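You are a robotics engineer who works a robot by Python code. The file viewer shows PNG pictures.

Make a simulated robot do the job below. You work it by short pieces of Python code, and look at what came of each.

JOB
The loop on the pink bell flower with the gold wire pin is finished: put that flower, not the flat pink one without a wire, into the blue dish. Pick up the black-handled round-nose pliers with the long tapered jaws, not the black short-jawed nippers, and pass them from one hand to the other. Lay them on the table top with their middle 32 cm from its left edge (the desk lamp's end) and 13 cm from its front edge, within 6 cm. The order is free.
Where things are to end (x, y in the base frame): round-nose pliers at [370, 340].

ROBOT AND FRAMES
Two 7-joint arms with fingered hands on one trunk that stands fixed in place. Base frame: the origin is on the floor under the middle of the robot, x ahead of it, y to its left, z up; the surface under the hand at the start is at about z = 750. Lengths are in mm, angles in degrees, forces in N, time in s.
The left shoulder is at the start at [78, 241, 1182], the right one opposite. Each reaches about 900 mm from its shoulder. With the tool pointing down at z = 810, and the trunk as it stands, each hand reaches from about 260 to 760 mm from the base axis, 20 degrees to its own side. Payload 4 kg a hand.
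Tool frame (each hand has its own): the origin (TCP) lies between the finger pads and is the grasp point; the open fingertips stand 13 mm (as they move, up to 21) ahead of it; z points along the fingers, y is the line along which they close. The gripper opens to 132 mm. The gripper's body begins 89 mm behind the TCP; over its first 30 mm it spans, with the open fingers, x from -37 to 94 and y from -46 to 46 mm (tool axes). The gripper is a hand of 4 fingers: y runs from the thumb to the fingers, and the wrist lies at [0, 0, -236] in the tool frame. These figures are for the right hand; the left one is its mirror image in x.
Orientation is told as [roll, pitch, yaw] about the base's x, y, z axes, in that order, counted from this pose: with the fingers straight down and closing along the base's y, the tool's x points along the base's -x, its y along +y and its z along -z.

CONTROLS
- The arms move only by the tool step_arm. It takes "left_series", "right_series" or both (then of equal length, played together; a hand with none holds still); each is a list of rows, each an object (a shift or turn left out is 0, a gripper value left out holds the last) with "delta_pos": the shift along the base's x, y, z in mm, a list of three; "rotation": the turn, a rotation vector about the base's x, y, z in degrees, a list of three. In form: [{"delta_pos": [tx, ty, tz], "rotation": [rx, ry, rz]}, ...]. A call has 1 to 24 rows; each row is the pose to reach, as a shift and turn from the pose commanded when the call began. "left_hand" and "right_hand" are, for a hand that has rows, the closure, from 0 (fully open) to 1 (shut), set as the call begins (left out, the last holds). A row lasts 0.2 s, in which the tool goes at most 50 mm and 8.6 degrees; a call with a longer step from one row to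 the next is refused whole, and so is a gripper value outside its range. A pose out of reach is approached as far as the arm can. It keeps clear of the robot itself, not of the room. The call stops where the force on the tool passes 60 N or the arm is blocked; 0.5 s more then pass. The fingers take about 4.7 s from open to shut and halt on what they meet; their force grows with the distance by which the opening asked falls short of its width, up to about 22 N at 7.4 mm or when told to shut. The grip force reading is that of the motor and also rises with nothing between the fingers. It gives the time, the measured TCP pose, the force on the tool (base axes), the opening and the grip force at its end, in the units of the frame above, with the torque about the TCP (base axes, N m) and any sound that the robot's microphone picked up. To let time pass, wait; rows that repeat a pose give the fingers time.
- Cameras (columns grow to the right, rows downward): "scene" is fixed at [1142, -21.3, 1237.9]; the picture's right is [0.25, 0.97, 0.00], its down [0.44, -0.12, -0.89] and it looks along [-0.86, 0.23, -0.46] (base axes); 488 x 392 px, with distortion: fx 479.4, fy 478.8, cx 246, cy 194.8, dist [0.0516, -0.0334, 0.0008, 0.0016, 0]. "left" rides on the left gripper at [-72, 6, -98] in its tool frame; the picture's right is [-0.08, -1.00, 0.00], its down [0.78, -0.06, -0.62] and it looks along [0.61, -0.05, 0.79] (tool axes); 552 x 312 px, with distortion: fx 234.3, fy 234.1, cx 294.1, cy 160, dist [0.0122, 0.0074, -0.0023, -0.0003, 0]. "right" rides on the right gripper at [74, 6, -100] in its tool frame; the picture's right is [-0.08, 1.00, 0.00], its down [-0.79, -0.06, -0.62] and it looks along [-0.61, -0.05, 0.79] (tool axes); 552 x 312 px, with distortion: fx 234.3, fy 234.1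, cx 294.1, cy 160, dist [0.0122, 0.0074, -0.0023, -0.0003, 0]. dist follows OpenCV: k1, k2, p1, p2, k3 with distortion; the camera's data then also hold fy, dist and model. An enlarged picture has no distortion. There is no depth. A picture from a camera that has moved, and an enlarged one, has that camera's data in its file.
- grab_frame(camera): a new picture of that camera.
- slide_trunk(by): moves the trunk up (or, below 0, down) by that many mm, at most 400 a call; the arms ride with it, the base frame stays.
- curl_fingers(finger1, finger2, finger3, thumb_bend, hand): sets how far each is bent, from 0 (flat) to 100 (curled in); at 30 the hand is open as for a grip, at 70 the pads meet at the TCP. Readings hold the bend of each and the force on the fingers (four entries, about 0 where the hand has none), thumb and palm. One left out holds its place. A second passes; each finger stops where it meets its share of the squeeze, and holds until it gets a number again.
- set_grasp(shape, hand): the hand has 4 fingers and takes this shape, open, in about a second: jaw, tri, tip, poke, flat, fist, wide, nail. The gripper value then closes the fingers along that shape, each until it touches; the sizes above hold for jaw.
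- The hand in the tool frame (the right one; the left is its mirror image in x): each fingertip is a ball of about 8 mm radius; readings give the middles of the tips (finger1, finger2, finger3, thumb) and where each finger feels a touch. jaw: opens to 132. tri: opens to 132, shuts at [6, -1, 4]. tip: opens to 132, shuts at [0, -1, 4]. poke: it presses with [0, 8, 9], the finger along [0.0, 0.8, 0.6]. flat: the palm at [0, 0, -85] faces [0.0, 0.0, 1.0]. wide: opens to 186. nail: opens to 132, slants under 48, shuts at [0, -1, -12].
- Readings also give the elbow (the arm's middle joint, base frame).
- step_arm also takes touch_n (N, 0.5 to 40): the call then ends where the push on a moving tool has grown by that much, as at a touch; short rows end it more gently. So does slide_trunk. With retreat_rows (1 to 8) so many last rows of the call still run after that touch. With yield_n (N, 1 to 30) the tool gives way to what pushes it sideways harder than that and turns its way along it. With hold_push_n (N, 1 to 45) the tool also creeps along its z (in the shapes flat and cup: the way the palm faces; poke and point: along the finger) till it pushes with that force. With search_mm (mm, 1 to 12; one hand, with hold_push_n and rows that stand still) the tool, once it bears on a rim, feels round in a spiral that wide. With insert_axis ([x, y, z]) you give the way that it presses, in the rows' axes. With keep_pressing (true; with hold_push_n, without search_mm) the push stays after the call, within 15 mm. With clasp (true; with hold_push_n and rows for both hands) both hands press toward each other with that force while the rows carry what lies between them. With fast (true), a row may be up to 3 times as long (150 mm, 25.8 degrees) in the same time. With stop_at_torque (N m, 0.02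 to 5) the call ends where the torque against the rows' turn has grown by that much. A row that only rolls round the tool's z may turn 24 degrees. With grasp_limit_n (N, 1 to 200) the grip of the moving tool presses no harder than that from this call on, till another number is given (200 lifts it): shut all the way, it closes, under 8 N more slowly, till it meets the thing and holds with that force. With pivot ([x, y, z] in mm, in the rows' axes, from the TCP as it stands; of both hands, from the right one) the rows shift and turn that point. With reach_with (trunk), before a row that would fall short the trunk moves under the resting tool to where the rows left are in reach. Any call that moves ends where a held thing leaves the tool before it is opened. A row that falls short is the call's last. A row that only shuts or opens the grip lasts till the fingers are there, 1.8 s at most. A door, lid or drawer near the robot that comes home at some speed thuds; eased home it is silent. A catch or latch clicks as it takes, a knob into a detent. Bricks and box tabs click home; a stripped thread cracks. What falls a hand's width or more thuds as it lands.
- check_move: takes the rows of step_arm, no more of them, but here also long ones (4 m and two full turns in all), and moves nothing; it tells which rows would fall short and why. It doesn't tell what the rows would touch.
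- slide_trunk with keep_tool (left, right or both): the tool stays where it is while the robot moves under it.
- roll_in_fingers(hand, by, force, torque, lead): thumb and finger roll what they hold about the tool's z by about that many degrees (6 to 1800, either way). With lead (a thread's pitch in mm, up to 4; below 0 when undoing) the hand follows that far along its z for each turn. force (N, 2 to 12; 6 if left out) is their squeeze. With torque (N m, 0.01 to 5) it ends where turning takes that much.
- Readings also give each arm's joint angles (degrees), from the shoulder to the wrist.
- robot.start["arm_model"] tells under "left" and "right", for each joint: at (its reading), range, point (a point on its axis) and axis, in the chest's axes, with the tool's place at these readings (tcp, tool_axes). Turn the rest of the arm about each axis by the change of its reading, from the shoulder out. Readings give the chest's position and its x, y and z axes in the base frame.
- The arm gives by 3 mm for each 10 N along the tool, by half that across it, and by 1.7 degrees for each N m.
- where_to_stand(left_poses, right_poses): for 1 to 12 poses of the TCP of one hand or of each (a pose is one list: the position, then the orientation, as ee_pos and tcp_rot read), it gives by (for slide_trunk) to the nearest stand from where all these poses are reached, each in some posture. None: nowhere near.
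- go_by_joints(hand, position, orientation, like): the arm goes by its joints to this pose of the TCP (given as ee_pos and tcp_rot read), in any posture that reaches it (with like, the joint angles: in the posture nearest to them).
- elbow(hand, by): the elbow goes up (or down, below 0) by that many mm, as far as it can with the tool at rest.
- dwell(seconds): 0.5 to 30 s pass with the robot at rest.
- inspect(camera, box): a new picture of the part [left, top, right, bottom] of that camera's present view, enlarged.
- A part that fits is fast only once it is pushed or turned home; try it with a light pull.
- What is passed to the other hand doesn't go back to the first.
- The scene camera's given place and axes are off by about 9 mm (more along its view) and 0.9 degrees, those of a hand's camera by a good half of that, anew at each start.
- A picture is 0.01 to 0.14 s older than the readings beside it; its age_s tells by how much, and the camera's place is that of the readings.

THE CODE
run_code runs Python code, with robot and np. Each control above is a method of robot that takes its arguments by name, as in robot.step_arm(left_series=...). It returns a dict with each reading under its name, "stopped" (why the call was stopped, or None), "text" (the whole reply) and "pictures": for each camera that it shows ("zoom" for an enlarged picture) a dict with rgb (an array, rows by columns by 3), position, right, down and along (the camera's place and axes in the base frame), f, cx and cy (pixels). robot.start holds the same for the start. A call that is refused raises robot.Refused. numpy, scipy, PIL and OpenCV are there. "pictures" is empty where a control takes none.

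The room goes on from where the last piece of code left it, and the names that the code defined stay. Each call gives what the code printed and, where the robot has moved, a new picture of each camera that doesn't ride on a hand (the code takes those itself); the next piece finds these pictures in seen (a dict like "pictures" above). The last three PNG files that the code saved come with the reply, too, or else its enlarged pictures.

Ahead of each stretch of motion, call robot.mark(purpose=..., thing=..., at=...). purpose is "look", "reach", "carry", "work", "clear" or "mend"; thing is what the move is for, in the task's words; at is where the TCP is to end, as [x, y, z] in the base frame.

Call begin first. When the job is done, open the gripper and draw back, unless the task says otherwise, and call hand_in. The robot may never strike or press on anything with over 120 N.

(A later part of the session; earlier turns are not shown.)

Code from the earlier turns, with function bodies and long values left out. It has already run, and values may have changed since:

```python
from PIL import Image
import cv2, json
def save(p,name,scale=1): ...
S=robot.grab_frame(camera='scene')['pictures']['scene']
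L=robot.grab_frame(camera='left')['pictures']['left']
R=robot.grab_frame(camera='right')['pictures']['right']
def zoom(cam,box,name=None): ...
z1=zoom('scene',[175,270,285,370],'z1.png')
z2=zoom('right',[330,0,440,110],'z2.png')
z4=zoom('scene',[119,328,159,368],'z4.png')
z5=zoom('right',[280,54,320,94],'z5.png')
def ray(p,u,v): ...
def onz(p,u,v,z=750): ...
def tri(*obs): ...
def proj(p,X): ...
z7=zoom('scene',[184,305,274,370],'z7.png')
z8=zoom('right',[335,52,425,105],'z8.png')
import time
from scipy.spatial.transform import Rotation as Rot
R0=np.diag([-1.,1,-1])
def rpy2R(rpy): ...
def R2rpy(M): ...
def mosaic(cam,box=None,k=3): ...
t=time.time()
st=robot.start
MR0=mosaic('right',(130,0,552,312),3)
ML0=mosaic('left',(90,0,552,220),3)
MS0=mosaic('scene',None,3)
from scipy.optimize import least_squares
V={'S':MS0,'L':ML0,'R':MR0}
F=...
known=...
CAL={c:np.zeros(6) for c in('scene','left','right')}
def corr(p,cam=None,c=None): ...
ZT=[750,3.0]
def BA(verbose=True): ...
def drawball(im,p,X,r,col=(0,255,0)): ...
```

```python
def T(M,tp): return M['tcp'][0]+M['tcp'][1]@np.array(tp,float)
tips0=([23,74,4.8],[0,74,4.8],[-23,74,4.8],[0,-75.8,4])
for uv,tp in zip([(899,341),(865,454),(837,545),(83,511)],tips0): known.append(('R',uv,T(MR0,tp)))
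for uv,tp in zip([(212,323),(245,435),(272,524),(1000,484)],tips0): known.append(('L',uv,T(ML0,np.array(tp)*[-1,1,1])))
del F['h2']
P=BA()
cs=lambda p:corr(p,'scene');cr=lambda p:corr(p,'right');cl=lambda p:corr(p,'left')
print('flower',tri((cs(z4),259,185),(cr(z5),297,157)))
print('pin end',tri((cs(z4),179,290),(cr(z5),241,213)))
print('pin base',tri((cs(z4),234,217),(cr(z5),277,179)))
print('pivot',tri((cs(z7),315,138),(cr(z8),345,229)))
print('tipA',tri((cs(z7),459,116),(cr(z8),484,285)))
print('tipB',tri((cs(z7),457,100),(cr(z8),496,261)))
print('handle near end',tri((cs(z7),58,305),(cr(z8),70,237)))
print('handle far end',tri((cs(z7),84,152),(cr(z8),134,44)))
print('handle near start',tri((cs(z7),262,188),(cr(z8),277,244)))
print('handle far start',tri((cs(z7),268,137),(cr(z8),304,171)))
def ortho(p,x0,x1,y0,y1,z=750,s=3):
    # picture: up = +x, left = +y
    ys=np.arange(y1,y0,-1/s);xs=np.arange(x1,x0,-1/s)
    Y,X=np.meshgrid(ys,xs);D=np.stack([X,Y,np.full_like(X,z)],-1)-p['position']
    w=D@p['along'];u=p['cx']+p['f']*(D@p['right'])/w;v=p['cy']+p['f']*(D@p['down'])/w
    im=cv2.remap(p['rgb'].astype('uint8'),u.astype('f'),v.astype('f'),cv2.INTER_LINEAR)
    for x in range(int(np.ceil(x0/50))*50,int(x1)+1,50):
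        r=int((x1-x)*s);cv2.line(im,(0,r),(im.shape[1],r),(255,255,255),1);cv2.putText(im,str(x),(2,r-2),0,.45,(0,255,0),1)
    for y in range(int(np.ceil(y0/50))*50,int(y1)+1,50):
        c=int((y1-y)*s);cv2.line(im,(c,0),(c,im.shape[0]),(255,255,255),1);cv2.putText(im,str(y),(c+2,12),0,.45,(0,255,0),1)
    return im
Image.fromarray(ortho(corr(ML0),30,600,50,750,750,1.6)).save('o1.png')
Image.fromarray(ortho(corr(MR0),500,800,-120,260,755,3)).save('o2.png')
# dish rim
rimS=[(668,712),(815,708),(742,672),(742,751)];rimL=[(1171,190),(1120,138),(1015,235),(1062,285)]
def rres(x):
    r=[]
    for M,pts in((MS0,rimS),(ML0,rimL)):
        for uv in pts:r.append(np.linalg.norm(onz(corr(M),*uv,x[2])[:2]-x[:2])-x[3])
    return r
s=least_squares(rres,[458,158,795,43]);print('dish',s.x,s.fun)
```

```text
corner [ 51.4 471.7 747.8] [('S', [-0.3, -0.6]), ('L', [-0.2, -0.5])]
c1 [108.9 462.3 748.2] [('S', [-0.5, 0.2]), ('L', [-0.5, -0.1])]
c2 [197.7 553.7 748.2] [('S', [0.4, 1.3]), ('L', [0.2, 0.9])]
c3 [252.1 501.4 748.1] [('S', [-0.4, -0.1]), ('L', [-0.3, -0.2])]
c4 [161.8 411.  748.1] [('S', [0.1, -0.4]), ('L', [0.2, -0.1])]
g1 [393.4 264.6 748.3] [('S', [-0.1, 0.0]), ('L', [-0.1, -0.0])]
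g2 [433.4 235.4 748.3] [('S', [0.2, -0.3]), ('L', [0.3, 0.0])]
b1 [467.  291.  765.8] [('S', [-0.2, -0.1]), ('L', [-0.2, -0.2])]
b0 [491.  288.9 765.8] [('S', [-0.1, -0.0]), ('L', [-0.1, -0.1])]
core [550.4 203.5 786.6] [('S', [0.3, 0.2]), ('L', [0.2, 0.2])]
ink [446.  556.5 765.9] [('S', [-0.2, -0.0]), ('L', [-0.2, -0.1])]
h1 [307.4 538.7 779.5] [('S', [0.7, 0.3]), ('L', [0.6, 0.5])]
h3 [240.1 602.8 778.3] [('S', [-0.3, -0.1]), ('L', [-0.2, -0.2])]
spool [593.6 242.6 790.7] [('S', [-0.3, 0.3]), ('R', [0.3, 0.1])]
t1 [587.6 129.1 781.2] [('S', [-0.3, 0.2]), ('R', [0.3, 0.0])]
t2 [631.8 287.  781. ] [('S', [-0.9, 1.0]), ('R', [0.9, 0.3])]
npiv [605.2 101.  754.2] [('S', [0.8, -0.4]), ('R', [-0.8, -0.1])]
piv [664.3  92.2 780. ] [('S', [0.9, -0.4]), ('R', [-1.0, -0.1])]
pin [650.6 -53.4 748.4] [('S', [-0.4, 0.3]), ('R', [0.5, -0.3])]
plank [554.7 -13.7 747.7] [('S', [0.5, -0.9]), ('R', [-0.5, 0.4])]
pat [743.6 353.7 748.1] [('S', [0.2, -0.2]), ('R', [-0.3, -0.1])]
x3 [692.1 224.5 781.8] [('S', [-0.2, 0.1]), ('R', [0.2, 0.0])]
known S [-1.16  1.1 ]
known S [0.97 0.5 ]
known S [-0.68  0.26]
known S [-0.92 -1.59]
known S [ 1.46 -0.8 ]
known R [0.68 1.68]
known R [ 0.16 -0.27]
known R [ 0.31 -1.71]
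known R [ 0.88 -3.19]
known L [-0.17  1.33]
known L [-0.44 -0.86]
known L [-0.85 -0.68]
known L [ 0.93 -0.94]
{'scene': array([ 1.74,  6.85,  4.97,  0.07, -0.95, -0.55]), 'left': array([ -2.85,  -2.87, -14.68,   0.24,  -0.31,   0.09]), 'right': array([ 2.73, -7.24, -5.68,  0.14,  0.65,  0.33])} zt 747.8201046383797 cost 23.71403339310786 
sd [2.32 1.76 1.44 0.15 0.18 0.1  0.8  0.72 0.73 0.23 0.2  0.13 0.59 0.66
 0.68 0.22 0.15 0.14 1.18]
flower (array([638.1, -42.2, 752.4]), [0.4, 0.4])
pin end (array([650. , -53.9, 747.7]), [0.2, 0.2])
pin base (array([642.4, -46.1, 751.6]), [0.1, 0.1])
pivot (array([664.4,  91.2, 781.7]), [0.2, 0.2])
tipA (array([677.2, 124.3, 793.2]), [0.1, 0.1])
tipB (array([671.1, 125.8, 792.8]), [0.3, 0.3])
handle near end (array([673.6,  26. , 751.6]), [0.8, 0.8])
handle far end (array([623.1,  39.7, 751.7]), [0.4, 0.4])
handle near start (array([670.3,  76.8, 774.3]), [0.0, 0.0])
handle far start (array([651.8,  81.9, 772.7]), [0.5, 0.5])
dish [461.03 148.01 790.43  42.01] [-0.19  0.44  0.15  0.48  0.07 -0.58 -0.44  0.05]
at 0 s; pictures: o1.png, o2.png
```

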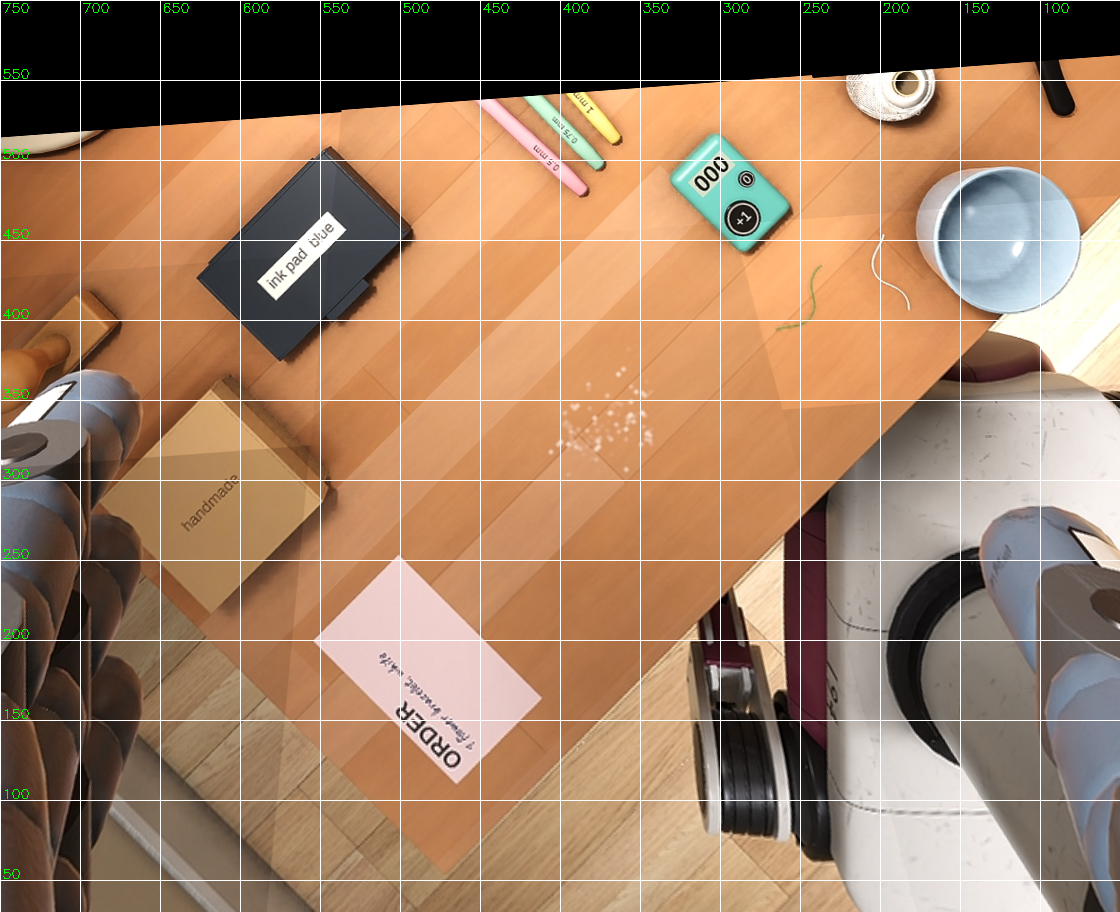

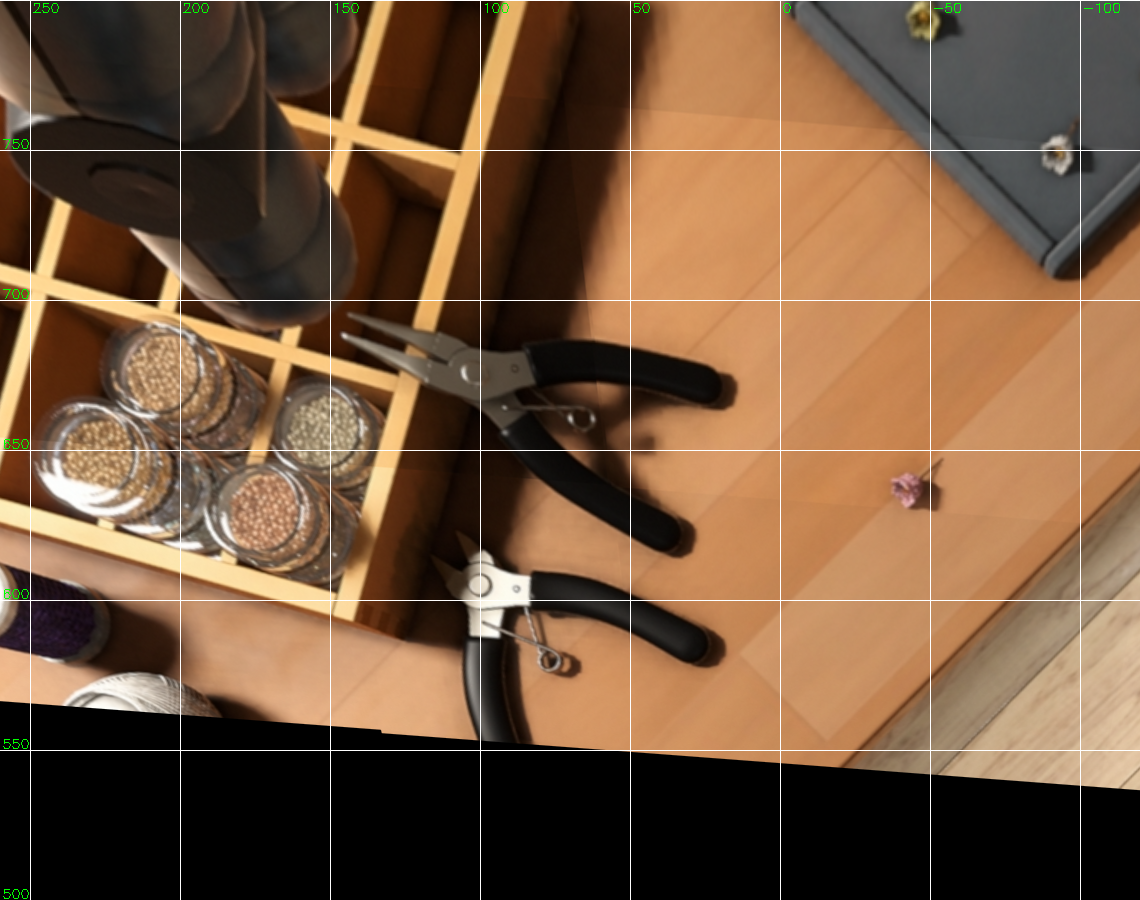

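```python
CMD={h:(np.array(st[h+'_ee_pos'],float),rpy2R(st[h+'_tcp_rot'])) for h in('left','right')}
def ori(yaw,tilt=0,roll=0):
    # tilt: about the tool's y (pitch); yaw about base z
    return rpy2R([roll,tilt,yaw])
def rows(h,poses,frm=None):
    p0,Q0=frm or CMD[h]
    return [{'delta_pos':(np.array(p)-p0).round(2).tolist(),'rotation':Rot.from_matrix(Q@Q0.T).as_rotvec(degrees=True).round(3).tolist()} for p,Q in poses]
print(ori(74,-30)[:,2],ori(74,-30)[:,0])
for y0,y1 in((-45,20),(135,100)):
    ps=[([639,-42,830],ori(y0)),([639,-42,755],ori(y0)),([639,-42,840],ori(y0)),([461,148,840],ori(y1)),([461,148,780],ori(y1)),([461,148,850],ori(y1)),([640,15,830],ori(74,-30)),([654,55,765],ori(74,-30)),([640,30,860],ori(74,-30)),([520,120,900],ori(100,-20))]
    r=robot.check_move(right_series=rows('right',ps));print(y0,r['text'])
zz=zoom('left',[285,95,345,135],'z.png')
```

```text
[ 0.14  0.48 -0.87] [-0.24 -0.83 -0.5 ]
-45 every row is in reach
right fingertips at the last pose, as now bent (base frame): [[450.0, 87.0, 888.0], [447.0, 108.0, 896.0], [443.0, 130.0, 904.0], [593.0, 134.0, 897.0]]
135 every row is in reach
right fingertips at the last pose, as now bent (base frame): [[450.0, 87.0, 888.0], [447.0, 108.0, 896.0], [443.0, 130.0, 904.0], [593.0, 134.0, 897.0]]
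at 0 s; pictures: scene, z.png
```

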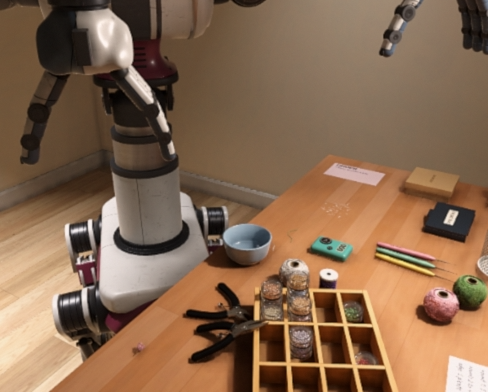

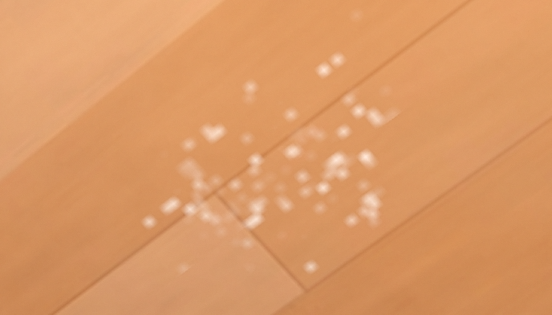

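```python
from scipy.spatial.transform import Slerp
def bez(pts,u):
    pts=[np.array(p,float) for p in pts]
    while len(pts)>1: pts=[a*(1-u)+b*u for a,b in zip(pts,pts[1:])]
    return pts[0]
def ease(t): return 0.5-0.5*np.cos(np.pi*t)
def path(h,ctrl,Q=None,n=12,rot=(0,1),frm=None):
    p0,Q0=frm or CMD[h]
    if Q is None:Q=Q0
    sl=Slerp([0,1],Rot.from_matrix([Q0,Q]))
    out=[]
    for i in range(1,n+1):
        t=i/n;w=ease(np.clip((t-rot[0])/(rot[1]-rot[0]),0,1))
        out.append((bez([p0]+list(ctrl),ease(t)),sl(w).as_matrix()))
    return out
LAST=[st]
def show(r,hs=('left','right')):
    print('t',r['time'],'stopped:',r['stopped'])
    for h in hs:
        for k in r:
            if k.startswith(h+'_'):print(' ',k,r[k])
    for k in r:
        if not k.startswith(('left_','right_')) and k not in('text','pictures','time','stopped','chest axes','trunk travel left (down, up)'):print(' ',k,r[k])
def go(left=None,right=None,**kw):
    a={}
    if left:a['left_series']=rows('left',left)
    if right:a['right_series']=rows('right',right)
    r=robot.step_arm(**a,**kw);LAST[0]=r
    for h,ps in(('left',left),('right',right)):
        if ps:
            if r['stopped'] or 'hold_push_n' in kw:CMD[h]=(np.array(r[h+'_ee_pos'],float),rpy2R(r[h+'_tcp_rot']))
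            else:CMD[h]=(np.array(ps[-1][0],float),ps[-1][1])
    show(r,[h for h,ps in(('left',left),('right',right)) if ps]);return r
def pose(h): return np.array(LAST[0][h+'_ee_pos'],float),rpy2R(LAST[0][h+'_tcp_rot'])
robot.mark(purpose='reach',thing='pink bell flower with the gold wire pin',at=[639,-42,755])
r=robot.set_grasp(shape='nail',hand='right');show(r,['right'])
r=go(right=path('right',[[639,-42,920],[639,-42,800]],ori(-45),n=17,rot=(0,0.85)),right_hand=0.82)
MR1=mosaic('right',None,2);MR1['tcp']=pose('right');save(MR1,'mr1.png')
zs=zoom('scene',[80,260,220,372],'zs.png')
```

```text
t 0.9 stopped: None
  right_ee_pos [598.7, -59.4, 1025.2]
  right_tcp_rot [0.0, 0.0, 0.0]
  right_force [-0.4, -0.2, 0.8]
  right_wrist_torque [0.02, 0.01, 0.0]
  right_finger_gap 131.9
  right_gripper_force 0.0
  right_shape nail
  right_bend [6.0, 30.0, 6.0, 25.0]
  right_finger forces [0.0, 0.0, 0.0, 0.0, 0.0, 0.0]
  right_fingertips [[22.8, 99.6, -8.5], [0.1, 73.9, 4.9], [-22.0, 98.4, -9.4], [-0.3, -76.5, 4.3]]
  right_joint angles [131.5, 6.3, 44.6, 76.1, 138.1, 67.5, 134.8]
  right_elbow [370.5, -261.0, 1363.7]
  chest position [58.0, -0.0, 1183.7]
t 4.6 stopped: None
  right_ee_pos [638.1, -42.4, 800.3]
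  right_tcp_rot [-0.1, 0.2, -44.9]
  right_force [0.4, -0.2, -1.0]
  right_wrist_torque [-0.01, -0.01, 0.01]
  right_finger_gap 23.5
  right_gripper_force 0.0
  right_shape nail
  right_bend [2.0, 68.0, 2.0, 52.0]
  right_finger forces [0.1, 0.0, 0.0, 0.1, 0.0, 0.0]
  right_fingertips [[23.3, 101.8, -12.2], [0.4, 19.9, -10.5], [-22.7, 101.8, -12.3], [-0.5, -20.7, -12.3]]
  right_joint angles [105.5, -6.0, 31.3, 55.4, 141.3, 52.6, 172.6]
  right_elbow [414.1, -188.5, 1212.7]
  right joints allow a turn about the tool's z of [10.0, -350.0]
  chest position [58.0, -0.1, 1183.7]
at 5 s; pictures: scene, mr1.png, zs.png
```

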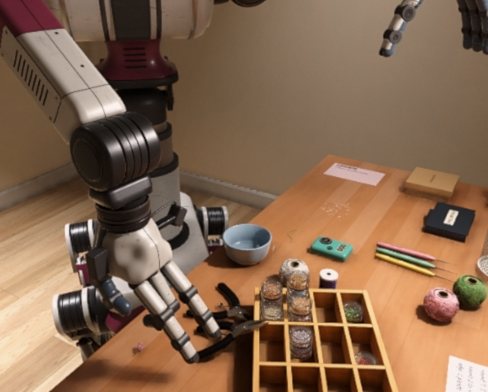

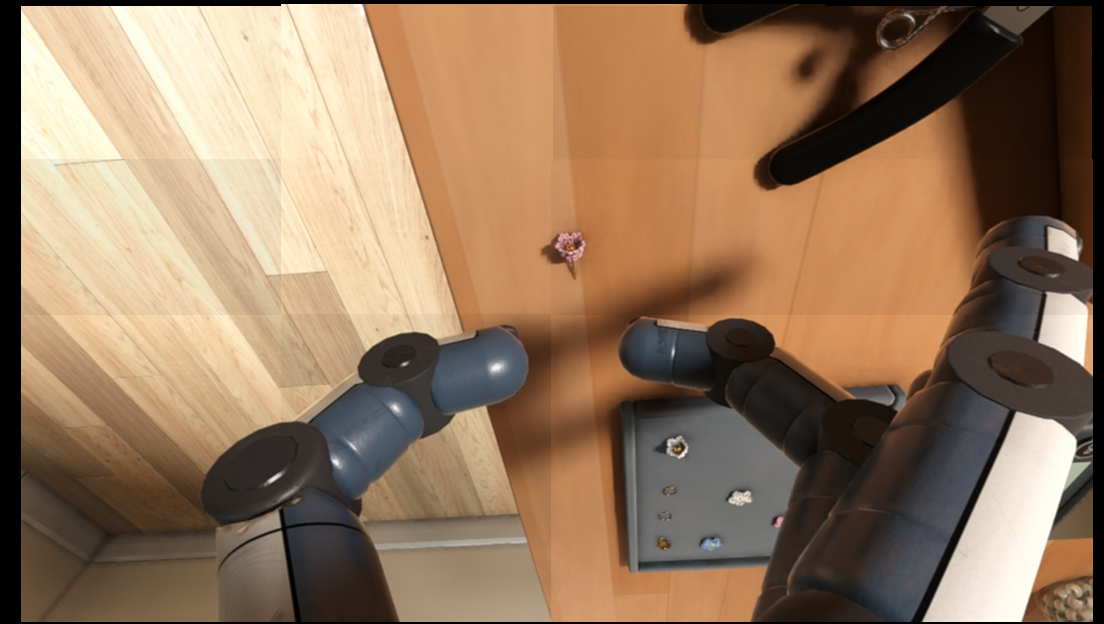

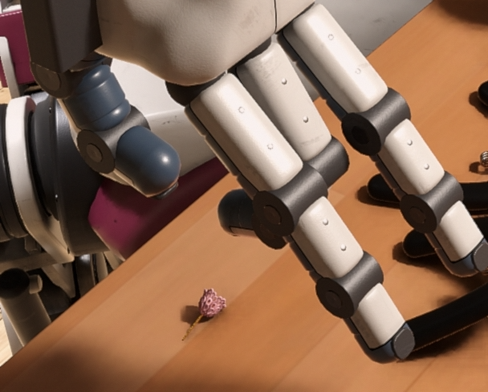

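```python
V['R1']=MR1
F['pin'][1]['R1']=(574,277)
F.update({'mw':(None,{'R':(447,411),'R1':(677,447)}),'mb':(None,{'R':(385,524),'R1':(711,543)}),'mfw':(None,{'R':(442,490),'R1':(741,498)}),'r1':(None,{'R':(401,450),'R1':(670,490)}),'r2':(None,{'R':(376,472),'R1':(666,516)})})
known.append(('R1',(649,351),T(MR1,[0,19.9,-10.8])));known.append(('R1',(493,366),T(MR1,[0,-21,-12.3])))
P=BA()
za=zoom('right',[240,100,332,152],'za.png')
im=MR1['rgb'].copy()
for tp,rr in(([0,19.9,-10.8],8.3),([0,-21,-12.3],9.5),([23,101.8,-12.2],8.3)):drawball(im,corr(MR1),T(MR1,tp),rr)
Image.fromarray(im).save('a.png')
print('flower',tri((cs(z4),259,185),(cr(z5),297,157),(corr(MR1),570,246)))
MS1=mosaic('scene',(60,190,290,380),4);save(MS1,'ms1.png')
```

```text
corner [ 48.3 474.  747. ] [('S', [-0.4, -0.7]), ('L', [-0.3, -0.7])]
c1 [106.1 464.3 747.4] [('S', [-0.6, 0.2]), ('L', [-0.6, -0.2])]
c2 [195.6 555.7 747.4] [('S', [0.5, 1.3]), ('L', [0.3, 0.9])]
c3 [250.2 503.  747.4] [('S', [-0.4, 0.0]), ('L', [-0.4, -0.2])]
c4 [159.3 412.7 747.3] [('S', [0.0, -0.4]), ('L', [0.1, -0.2])]
g1 [391.5 265.3 747.6] [('S', [-0.1, 0.2]), ('L', [-0.2, 0.0])]
g2 [431.5 236.  747.5] [('S', [0.2, -0.1]), ('L', [0.2, 0.1])]
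b1 [465.4 291.6 765.2] [('S', [-0.2, -0.1]), ('L', [-0.2, -0.2])]
b0 [489.5 289.3 765.2] [('S', [-0.1, -0.0]), ('L', [-0.0, -0.0])]
core [548.7 203.8 786. ] [('S', [0.4, 0.2]), ('L', [0.3, 0.3])]
ink [445.1 557.4 765.4] [('S', [-0.1, -0.0]), ('L', [-0.1, -0.0])]
h1 [305.9 540.1 778.9] [('S', [0.8, 0.3]), ('L', [0.6, 0.5])]
h3 [238.3 604.7 777.6] [('S', [-0.2, -0.1]), ('L', [-0.1, -0.1])]
spool [592.3 242.8 790.4] [('S', [-0.1, 0.1]), ('R', [0.1, 0.0])]
t1 [586.2 129.2 781. ] [('S', [-0.1, 0.1]), ('R', [0.1, 0.0])]
t2 [630.5 287.1 780.5] [('S', [-0.8, 0.9]), ('R', [0.8, 0.2])]
npiv [603.5 101.1 753.8] [('S', [0.9, -0.4]), ('R', [-0.9, -0.1])]
piv [662.8  92.1 779.6] [('S', [1.0, -0.5]), ('R', [-1.1, -0.1])]
pin [647.9 -53.7 747.5] [('S', [-0.8, -0.2]), ('R', [-0.1, -2.1]), ('R1', [2.1, 0.5])]
plank [552.8 -13.6 747. ] [('S', [0.6, -0.3]), ('R', [-0.6, 0.1])]
pat [742.3 353.5 747.3] [('S', [-0.1, -0.2]), ('R', [0.1, 0.4])]
x3 [690.7 224.4 781.2] [('S', [-0.2, 0.2]), ('R', [0.3, 0.1])]
mw [744.4 -91.8 758. ] [('R', [-0.3, -0.4]), ('R1', [0.4, 0.1])]
mb [ 835.1 -146.   754.8] [('R', [-0.3, -0.3]), ('R1', [0.4, 0.1])]
mfw [ 808.7 -102.4  754.9] [('R', [0.3, 0.3]), ('R1', [-0.3, -0.1])]
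r1 [ 775.8 -125.4  752. ] [('R', [0.3, 0.3]), ('R1', [-0.4, -0.1])]
r2 [ 791.6 -144.3  753.3] [('R', [0.6, 0.8]), ('R1', [-0.9, -0.3])]
known S [-1.94  2.12]
known S [1.55 1.09]
known S [-0.36  0.1 ]
known S [-0.93 -1.8 ]
known S [ 1.56 -1.05]
known R [-0.73 -0.12]
known R [-0.53 -1.46]
known R [ 0.14 -2.21]
known R [ 0.74 -4.01]
known L [-0.95  1.52]
known L [-0.62 -0.86]
known L [-0.57 -0.88]
known L [ 1.99 -1.92]
known R1 [-0.42  3.14]
known R1 [-0.66  2.18]
{'scene': array([ 0.1 ,  7.07,  6.23,  0.11, -0.84, -0.48]), 'left': array([ -2.3 ,  -3.12, -14.5 ,   0.1 ,  -0.51,   0.16]), 'right': array([ 3.08, -6.04, -5.75,  0.57,  0.55,  0.34])} zt 747.0380426452705 cost 30.955361696882484 
sd [2.24 1.66 1.38 0.14 0.18 0.08 0.8  0.69 0.74 0.21 0.18 0.12 0.47 0.48
 0.62 0.13 0.12 0.14 0.97]
flower (array([636.1, -42.4, 752.1]), [0.3, 0.5, 0.3])
at 5 s; pictures: za.png, a.png, ms1.png
```

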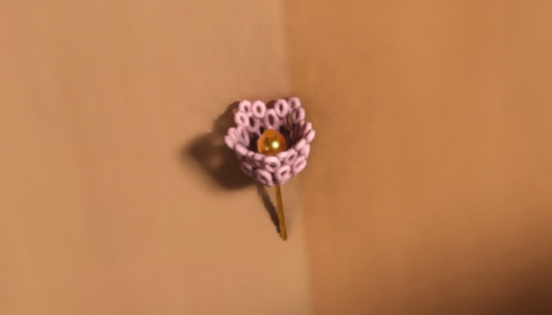

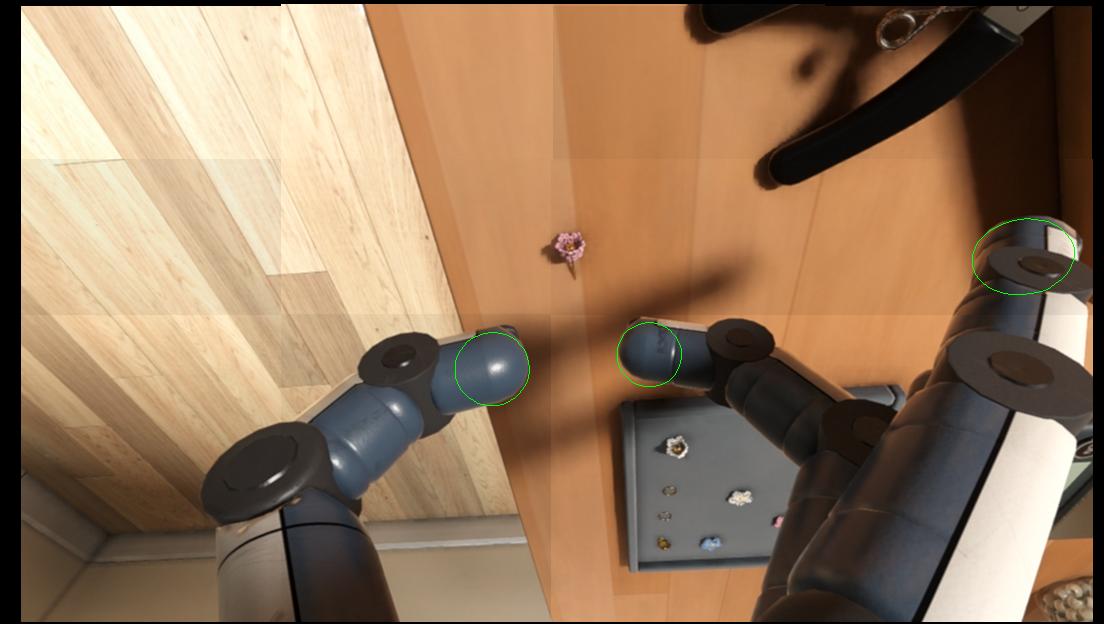

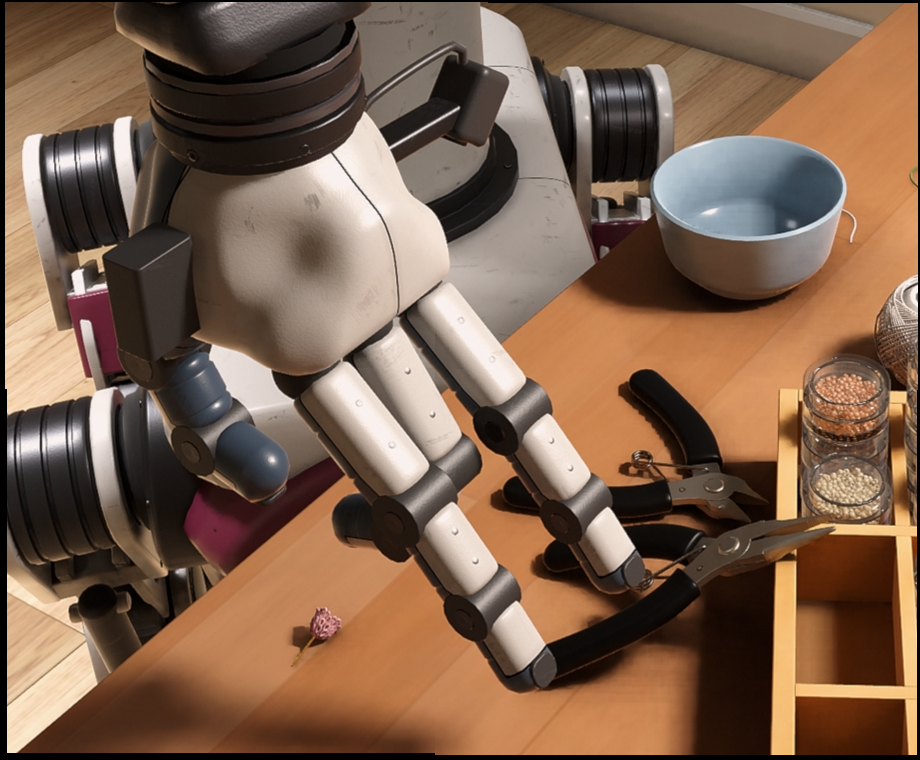

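```python
V['S1']=MS1
for uv,tp in (((264,478),[0,-21,-12.3]),((352,518),[0,19.9,-10.8]),((522,668),[-23,101.8,-12.2]),((612,571),[23,101.8,-12.2])):
    print(proj(corr(MS1),T(MR1,tp)),uv)
ps=[([638.2,-42.4,785],ori(-48)),([637.5,-42.7,770],ori(-51))]+[([637.5,-42.7,z],ori(-51)) for z in (758,753,750.5,748.5,747,745.5,744,742.5,741)]
r=go(right=ps,touch_n=2.5)
za=zoom('right',[220,125,358,203],'za.png')
zs=zoom('scene',[100,290,230,385],'zs.png')
```

```text
[258.82 465.51] (264, 478)
[354.49 513.44] (352, 518)
[516.74 657.29] (522, 668)
[607.6  560.68] (612, 571)
t 8.2 stopped: stopped in row 10 (right hand): the force on the tool changed by as much as was asked; the commanded pose now lies on the row's line, as far along as the tool got
  right_ee_pos [636.7, -41.7, 747.0]
  right_tcp_rot [0.0, 0.0, -50.9]
  right_force [0.2, -0.7, 0.4]
  right_wrist_torque [0.03, -0.01, -0.03]
  right_finger_gap 23.9
  right_gripper_force 0.0
  right_shape nail
  right_bend [2.0, 69.0, 2.0, 52.0]
  right_finger forces [0.0, 0.7, 0.0, 0.0, 0.1, 0.1]
  right_fingertips [[23.3, 101.8, -12.2], [0.4, 19.9, -10.5], [-22.7, 101.8, -12.3], [-0.5, -20.7, -12.3]]
  right_touch [None, [0.4, 16.7, -3.0], None, None]
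  right_joint angles [100.2, -11.6, 19.9, 49.4, 153.9, 47.7, 172.1]
  right_elbow [412.2, -161.1, 1174.9]
  right joints allow a turn about the tool's z of [0.0, -360.0]
  chest position [58.1, -0.0, 1183.2]
  stopped in row 10 (right hand) the force on the tool changed by as much as was asked; the commanded pose now lies on the row's line, as far along as the tool got
at 8 s; pictures: scene, za.png, zs.png
```

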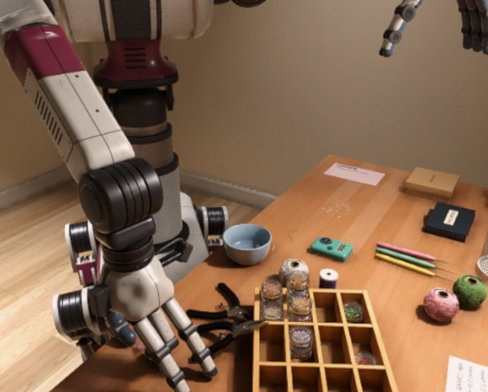

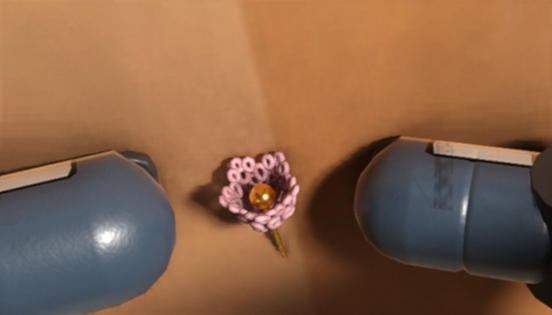

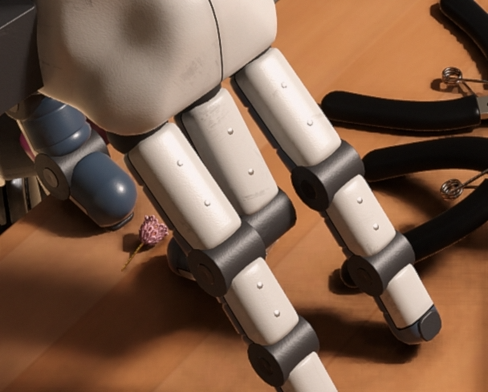

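```python
r=go(right=[CMD['right']]*5,right_hand=1.0,grasp_limit_n=5,hold_push_n=3)
za=zoom('right',[220,125,358,203],'za.png')
zs=zoom('scene',[100,310,181,375],'zs.png')
```

```text
t 10.5 stopped: None
  right_ee_pos [639.6, -42.1, 748.4]
  right_tcp_rot [1.2, -0.1, -50.8]
  right_force [1.3, 1.9, 4.4]
  right_mean force [0.98, 1.23, 3.87]
  right_wrist_torque [0.29, -0.35, 0.1]
  right_finger_gap 4.9
  right_gripper_force 5.1
  right_shape nail
  right_bend [7.0, 75.0, 7.0, 90.0]
  right_finger forces [2.3, 3.4, 2.5, 0.0, 2.5, 0.1]
  right_fingertips [[22.4, 95.7, -6.3], [0.3, 7.8, -11.9], [-23.2, 96.3, -5.7], [0.7, -12.8, -12.8]]
  right_touch [[22.8, 96.8, -0.1], [-0.1, 1.5, -11.2], [-22.6, 96.0, -0.6], [0.6, -6.0, -8.9]]
  right_joint angles [100.6, -11.2, 20.0, 50.3, 153.8, 46.3, 172.1]
  right_elbow [412.7, -163.5, 1179.1]
  right joints allow a turn about the tool's z of [0.0, -360.0]
  chest position [57.9, 0.2, 1183.3]
at 11 s; pictures: scene, za.png, zs.png
```

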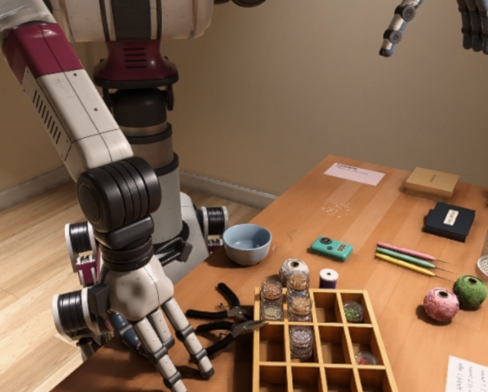

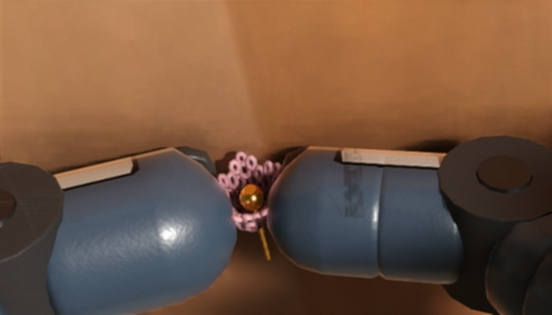

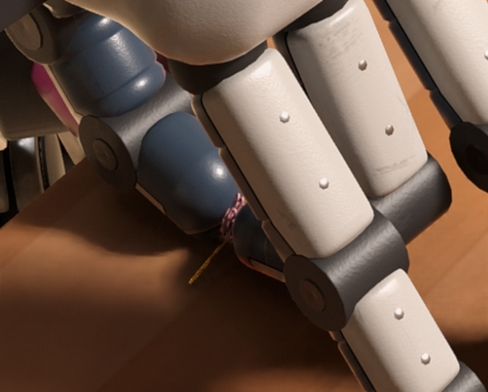

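```python
robot.mark(purpose='carry',thing='pink bell flower with the gold wire pin',at=[461,148,772])
p,Q=CMD['right']
r=go(right=[(p+[0,0,dz],Q) for dz in (6,14,22,32,44)])
za=zoom('right',[220,125,358,203],'za.png')
MS2=mosaic('scene',(60,190,290,380),4);save(MS2,'ms2.png');PS2=pose('right');RS2=r
```

```text
t 11.9 stopped: None
  right_ee_pos [637.6, -42.3, 790.0]
  right_tcp_rot [0.2, -0.1, -50.9]
  right_force [-0.2, -0.1, 0.0]
  right_wrist_torque [0.01, -0.01, 0.04]
  right_finger_gap 4.9
  right_gripper_force 5.5
  right_shape nail
  right_bend [12.0, 75.0, 12.0, 90.0]
  right_finger forces [0.0, 3.4, 0.1, 0.1, 2.5, 0.1]
  right_fingertips [[23.0, 92.0, -3.9], [0.3, 7.8, -11.9], [-22.6, 92.4, -3.1], [0.7, -12.8, -12.8]]
  right_touch [None, [-0.3, 2.3, -10.9], None, [1.5, -6.1, -9.5]]
  right_joint angles [106.8, -10.5, 21.4, 55.5, 154.1, 48.4, 173.1]
  right_elbow [415.6, -166.8, 1215.2]
  right joints allow a turn about the tool's z of [0.0, -360.0]
  chest position [58.1, -0.0, 1183.2]
at 12 s; pictures: scene, za.png, ms2.png
```

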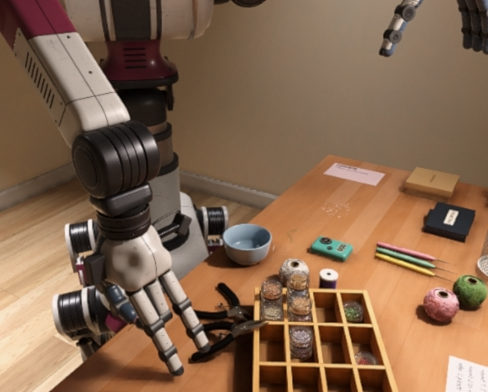

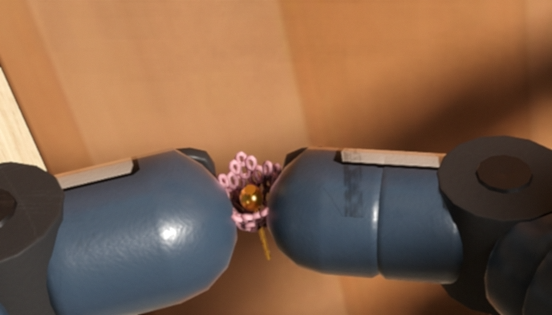

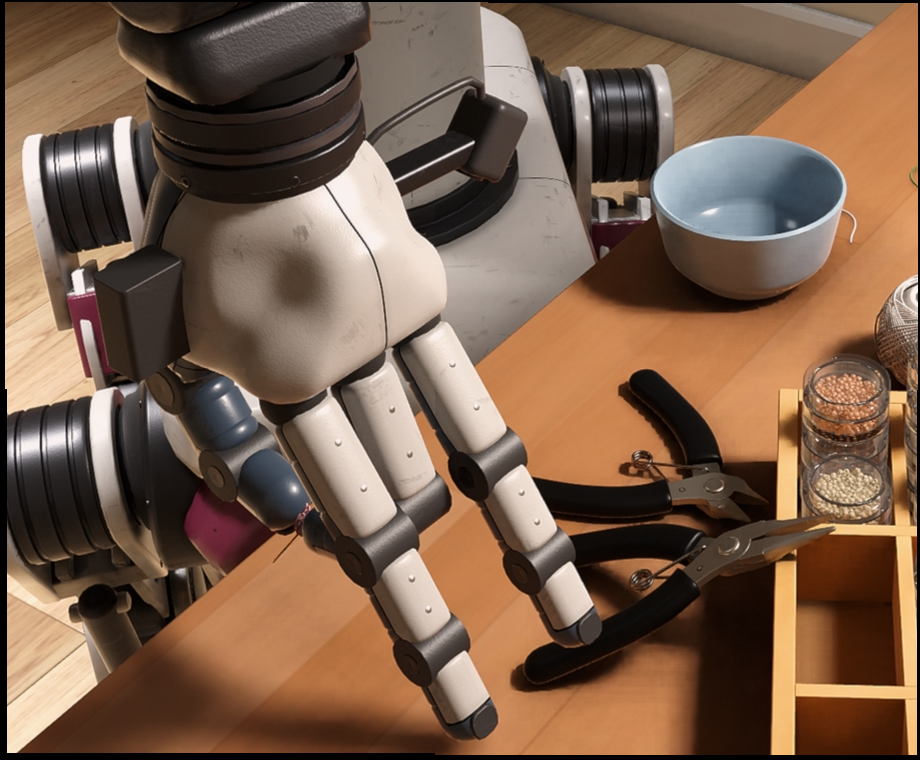

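```python
for uv,tp in (((264,478),[0,-21,-12.3]),((352,518),[0,19.9,-10.8]),((522,668),[-23,101.8,-12.2]),((612,571),[23,101.8,-12.2])):
    known.append(('S1',uv,T(MR1,tp)))
ZT[:]=[750,0.4]
P=BA()
s=least_squares(rres,[458,158,795,43]);print('dish',s.x,s.fun)
MR2=mosaic('right',None,2);MR2['tcp']=pose('right');save(MR2,'mr2.png')
def intool(p,tcp):
    t,Q=tcp;q=dict(p);q.update(position=Q.T@(p['position']-t),right=Q.T@p['right'],down=Q.T@p['down'],along=Q.T@p['along']);return q
def onx(p,u,v,x):
    o,d=ray(p,u,v);return o+d*(x-o[0])/d[0]
for M in (MR0,MR1,MR2):print(intool(M,M['tcp'])['position'],intool(M,M['tcp'])['along'],intool(M,M['tcp'])['right'])
q=intool(corr(MR1),MR1['tcp'])
print(onx(q,741,338,10),onx(q,862,425,11),onx(q,399,355,11.5),onx(q,263,461,13))
```

```text
corner [ 52.  473.7 749.8] [('S', [-0.5, -0.4]), ('L', [-0.5, -0.6])]
c1 [109.3 463.8 750.1] [('S', [-0.7, 0.4]), ('L', [-0.7, -0.2])]
c2 [198.7 554.4 750.1] [('S', [0.4, 1.4]), ('L', [0.2, 0.9])]
c3 [252.7 501.9 750.1] [('S', [-0.4, -0.1]), ('L', [-0.4, -0.3])]
c4 [161.9 412.4 750.1] [('S', [-0.0, -0.3]), ('L', [0.0, -0.2])]
g1 [392.3 265.  750.3] [('S', [0.0, -0.1]), ('L', [0.0, -0.1])]
g2 [432.  235.7 750.2] [('S', [0.3, -0.5]), ('L', [0.4, -0.0])]
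b1 [465.7 290.9 767.3] [('S', [-0.1, -0.1]), ('L', [-0.1, -0.1])]
b0 [489.7 288.6 767.2] [('S', [0.0, 0.0]), ('L', [0.0, 0.0])]
core [548.5 203.1 788. ] [('S', [0.4, 0.3]), ('L', [0.3, 0.4])]
ink [446.2 555.8 767.3] [('S', [-0.0, -0.0]), ('L', [-0.0, -0.0])]
h1 [308.  538.8 781.1] [('S', [0.8, 0.3]), ('L', [0.6, 0.5])]
h3 [241.4 603.  780.2] [('S', [-0.3, -0.1]), ('L', [-0.2, -0.2])]
spool [592.7 241.4 792.9] [('S', [-0.1, 0.1]), ('R', [0.1, 0.0])]
t1 [586.2 128.4 783.5] [('S', [-0.3, 0.2]), ('R', [0.3, 0.0])]
t2 [630.8 285.3 783. ] [('S', [-0.8, 0.9]), ('R', [0.7, 0.2])]
npiv [603.3 100.4 756.6] [('S', [0.8, -0.4]), ('R', [-0.8, -0.1])]
piv [662.2  91.3 782.1] [('S', [0.9, -0.4]), ('R', [-1.0, -0.1])]
pin [646.8 -53.2 750.2] [('S', [-0.1, -0.1]), ('R', [0.5, -2.3]), ('R1', [0.8, 1.7])]
plank [552.6 -13.4 749.8] [('S', [0.5, -0.0]), ('R', [-0.4, -0.0])]
pat [742.  350.9 750. ] [('S', [0.1, -0.7]), ('R', [-0.2, 0.4])]
x3 [690.4 222.7 783.6] [('S', [-0.2, 0.1]), ('R', [0.2, 0.0])]
mw [743.9 -91.8 758.4] [('R', [-0.3, -0.4]), ('R1', [0.4, 0.1])]
mb [ 834.3 -146.2  755.1] [('R', [-0.3, -0.3]), ('R1', [0.4, 0.1])]
mfw [ 808.  -102.6  755.3] [('R', [0.2, 0.2]), ('R1', [-0.3, -0.1])]
r1 [ 775.2 -125.5  752.3] [('R', [0.3, 0.3]), ('R1', [-0.4, -0.1])]
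r2 [ 790.9 -144.3  753.6] [('R', [0.6, 0.8]), ('R1', [-0.9, -0.3])]
known S [-4.44  5.71]
known S [2.1  3.85]
known S [0.67 0.7 ]
known S [-0.2  -1.41]
known S [ 2.55 -0.71]
known R [-0.91 -2.04]
known R [-0.33 -3.09]
known R [ 0.66 -3.6 ]
known R [ 0.92 -3.22]
known L [-1.06  2.26]
known L [-0.54 -0.27]
known L [-0.32 -0.39]
known L [ 0.76 -4.14]
known R1 [-0.29  2.6 ]
known R1 [-0.53  2.12]
known S1 [-5.43 -4.85]
known S1 [3.18 3.22]
known S1 [-2.46 -2.05]
known S1 [-1.7  -2.88]
{'scene': array([-2.71,  6.67,  9.31,  0.19, -0.64, -0.36]), 'left': array([ -2.42,  -2.88, -14.76,   0.13,  -0.44,   0.37]), 'right': array([ 3.16, -5.86, -5.7 ,  0.61,  0.51,  0.52])} zt 749.7837936619555 cost 41.26695966731744 
sd [1.99 1.65 1.01 0.13 0.16 0.08 0.78 0.7  0.71 0.21 0.18 0.11 0.46 0.5
 0.63 0.13 0.11 0.13 0.37]
dish [459.09 148.34 792.01  41.92] [-0.31  0.38  0.19  0.56  0.11 -0.58 -0.46  0.11]
[  73.3    5.3 -101.4] [-0.61 -0.05  0.79] [-0.08  1.    0.  ]
[  74.52    5.82 -101.05] [-0.62 -0.05  0.79] [-0.08  1.    0.  ]
[  73.57    4.75 -101.01] [-0.61 -0.05  0.79] [-0.08  1.    0.  ]
[ 10.    40.41 -18.65] [ 11.    54.82 -46.28] [ 11.5  -40.26 -18.02] [ 13.   -56.41 -47.72]
at 12 s; pictures: mr2.png
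```

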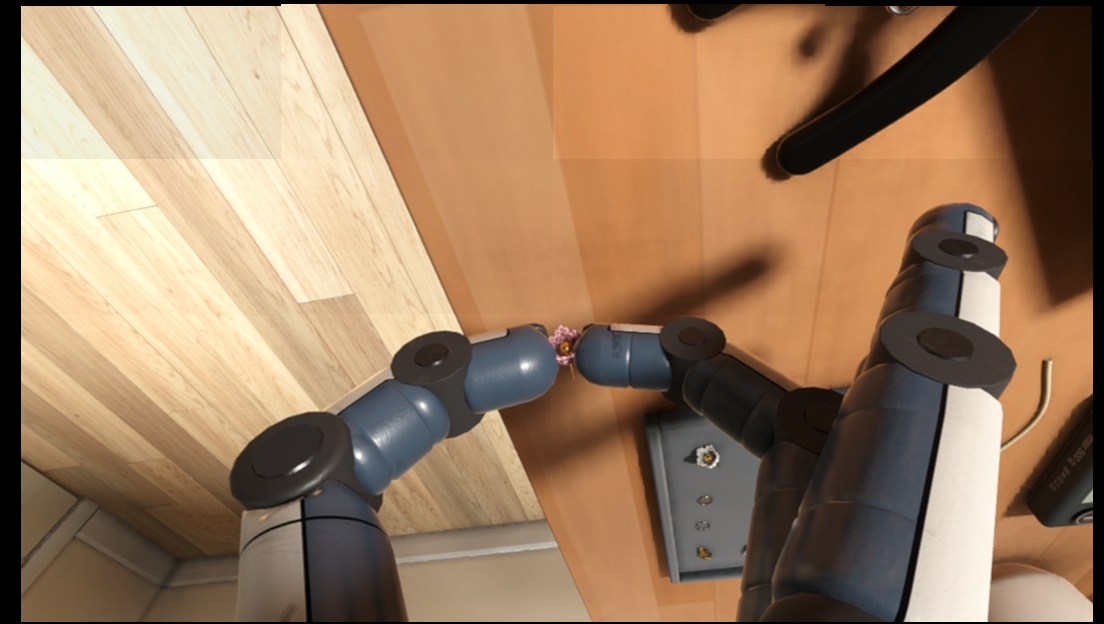

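```python
ps=path('right',[[637,-42,880],[520,90,860],[459.5,148.3,870],[459.5,148.3,789]],ori(55),n=24,rot=(0.0,0.88))
for p,Q in ps:print(p.round(0),R2rpy(Q)[2].round(0),(p+Q@[23,95,5]).round(0),(p+Q@[-23,95,5]).round(0))
c=robot.check_move(right_series=rows('right',ps));print(c['text'])
if c['text'].startswith('every row'):
    robot.mark(purpose='carry',thing='pink bell flower with the gold wire pin',at=[459.5,148.3,789])
    r=go(right=ps)
    MR3=mosaic('right',None,2);MR3['tcp']=pose('right');save(MR3,'mr3.png')
    MS3=mosaic('scene',(170,130,330,290),4);save(MS3,'ms3.png');RS3=r
    zl=zoom('left',[370,0,552,120],'zl.png')
```

```text
[640. -42. 794.] -50.0 [698.  36. 791.] [727.   1. 791.]
[639. -42. 798.] -48.0 [695.  38. 795.] [726.   4. 795.]
[638. -41. 805.] -46.0 [690.  42. 802.] [722.   9. 802.]
[636. -39. 813.] -42.0 [682.  48. 810.] [716.  17. 810.]
[632. -34. 822.] -37.0 [671.  55. 819.] [707.  28. 819.]
[625. -28. 831.] -31.0 [655.  66. 828.] [694.  42. 828.]
[616. -18. 840.] -25.0 [635.  78. 836.] [677.  59. 837.]
[604.  -5. 847.] -18.0 [611.  93. 843.] [655.  79. 844.]
[590.  11. 853.] -10.0 [584. 109. 849.] [629. 101. 849.]
[573.  29. 857.] -2.0 [554. 125. 853.] [600. 123. 853.]
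[556.  48. 859.] 6.0 [523. 140. 854.] [569. 145. 855.]
[538.  67. 859.] 13.0 [494. 154. 854.] [538. 165. 855.]
[521.  85. 857.] 21.0 [465. 166. 853.] [508. 182. 853.]
[505. 101. 854.] 28.0 [440. 174. 849.] [481. 196. 849.]
[492. 115. 849.] 35.0 [419. 180. 844.] [457. 206. 844.]
[481. 126. 842.] 40.0 [402. 184. 838.] [437. 214. 838.]
[473. 135. 835.] 45.0 [389. 185. 830.] [422. 218. 830.]
[467. 141. 826.] 49.0 [380. 185. 821.] [410. 220. 821.]
[463. 145. 817.] 52.0 [374. 184. 812.] [402. 221. 812.]
[461. 147. 808.] 54.0 [371. 184. 803.] [397. 221. 803.]
[460. 148. 801.] 55.0 [369. 183. 796.] [395. 221. 796.]
[460. 148. 794.] 55.0 [369. 184. 789.] [395. 222. 789.]
[460. 148. 790.] 55.0 [368. 184. 785.] [395. 222. 785.]
[460. 148. 789.] 55.0 [368. 184. 784.] [395. 222. 784.]
right hand would fall short: row 19 (row 19: the arm would meet the robot's body; short by 8.0 mm and 2.0 degrees; the last pose is in reach with the trunk moved by -50.0 mm; with reach_with the robot looks for a place from which the rows are in reach)
right fingertips at the last pose, as now bent (base frame): [[369.0, 182.0, 788.0], [450.0, 152.0, 798.0], [395.0, 219.0, 788.0], [468.0, 140.0, 800.0]]
at 12 s; pictures: scene
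```

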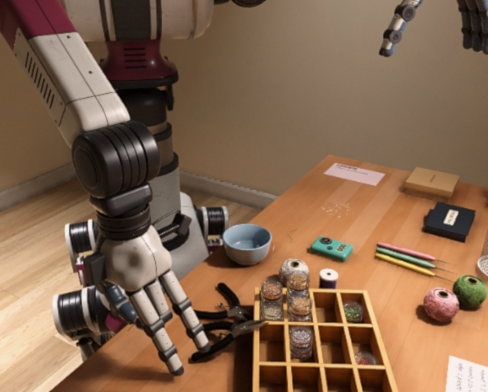

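```python
CMD['right']=(np.array([637.6,-42.2,790.2]),ori(-51))
print(robot.check_move(right_series=[{'delta_pos':[0,0,0]}])['text'])
print([ (CMD['right'][0]+CMD['right'][1]@np.array(t)).round(1) for t in LAST[0]['right_fingertips']])
for yaw,tl in((60,-10),(65,-15),(70,-20)):
    ps=path('right',[[637,-42,880],[520,90,860],[459.5,148.3,870],[459.5,148.3,789]],ori(yaw,tl),n=24,rot=(0.0,0.96))
    c=robot.check_move(right_series=rows('right',ps));print(yaw,tl,c['text'])
```

```text
every row is in reach
right fingertips at the last pose, as now bent (base frame): [[694.0, 33.0, 793.0], [643.0, -38.0, 802.0], [723.0, -3.0, 793.0], [627.0, -51.0, 803.0]]
[array([694.6,  33.6, 794.1]), array([643.5, -37.1, 802.1]), array([723.6,  -1.6, 793.3]), array([627.2, -49.7, 803. ])]
60 -10 every row is in reach
right fingertips at the last pose, as now bent (base frame): [[368.0, 173.0, 788.0], [451.0, 150.0, 801.0], [391.0, 213.0, 796.0], [469.0, 139.0, 801.0]]
65 -15 every row is in reach
right fingertips at the last pose, as now bent (base frame): [[366.0, 166.0, 786.0], [451.0, 148.0, 800.0], [385.0, 206.0, 798.0], [470.0, 139.0, 801.0]]
70 -20 every row is in reach
right fingertips at the last pose, as now bent (base frame): [[365.0, 158.0, 784.0], [450.0, 146.0, 800.0], [380.0, 198.0, 799.0], [470.0, 139.0, 801.0]]
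at 12 s; pictures: scene
```

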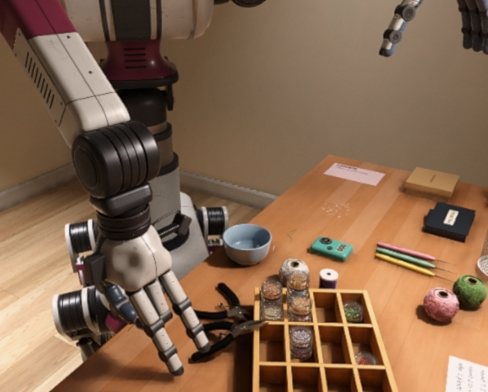

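```python
CMD['right']=(np.array([637.2,-43.1,790.0]),ori(-51))
tg=[458.3,151.5,789.5]
ps=path('right',[[637,-42,880],[520,90,860],[tg[0],tg[1],870],tg],ori(65,-15),n=24,rot=(0.0,0.96))
c=robot.check_move(right_series=rows('right',ps));print(c['text'])
if c['text'].startswith('every row'):
    robot.mark(purpose='carry',thing='pink bell flower with the gold wire pin',at=tg)
    r=go(right=ps)
    MR3=mosaic('right',None,2);MR3['tcp']=pose('right');save(MR3,'mr3.png')
    MS3=mosaic('scene',(170,130,330,290),4);save(MS3,'ms3.png');RS3=r
    zl=zoom('left',[370,0,552,120],'zl.png')
```

```text
every row is in reach
right fingertips at the last pose, as now bent (base frame): [[365.0, 170.0, 786.0], [450.0, 152.0, 801.0], [384.0, 210.0, 798.0], [469.0, 143.0, 802.0]]
t 16.9 stopped: None
  right_ee_pos [459.1, 152.6, 789.6]
  right_tcp_rot [0.0, -14.7, 64.9]
  right_force [-0.4, 0.8, 0.3]
  right_wrist_torque [0.03, -0.03, 0.0]
  right_finger_gap 4.9
  right_gripper_force 5.0
  right_shape nail
  right_bend [12.0, 75.0, 12.0, 90.0]
  right_finger forces [0.0, 3.3, 0.1, 0.0, 2.5, 0.0]
  right_fingertips [[23.0, 92.0, -3.9], [0.3, 7.8, -11.9], [-22.6, 92.4, -3.1], [0.7, -12.8, -12.8]]
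  right_touch [None, [-0.2, 2.3, -11.1], None, [1.0, -6.0, -8.7]]
  right_joint angles [108.2, -13.4, 47.8, 88.2, 96.8, 33.6, 123.4]
  right_elbow [405.1, -138.5, 1228.4]
  right joints allow a turn about the tool's z of [30.0, -290.0]
  chest position [58.9, -0.3, 1183.1]
at 17 s; pictures: scene, mr3.png, ms3.png, zl.png
```

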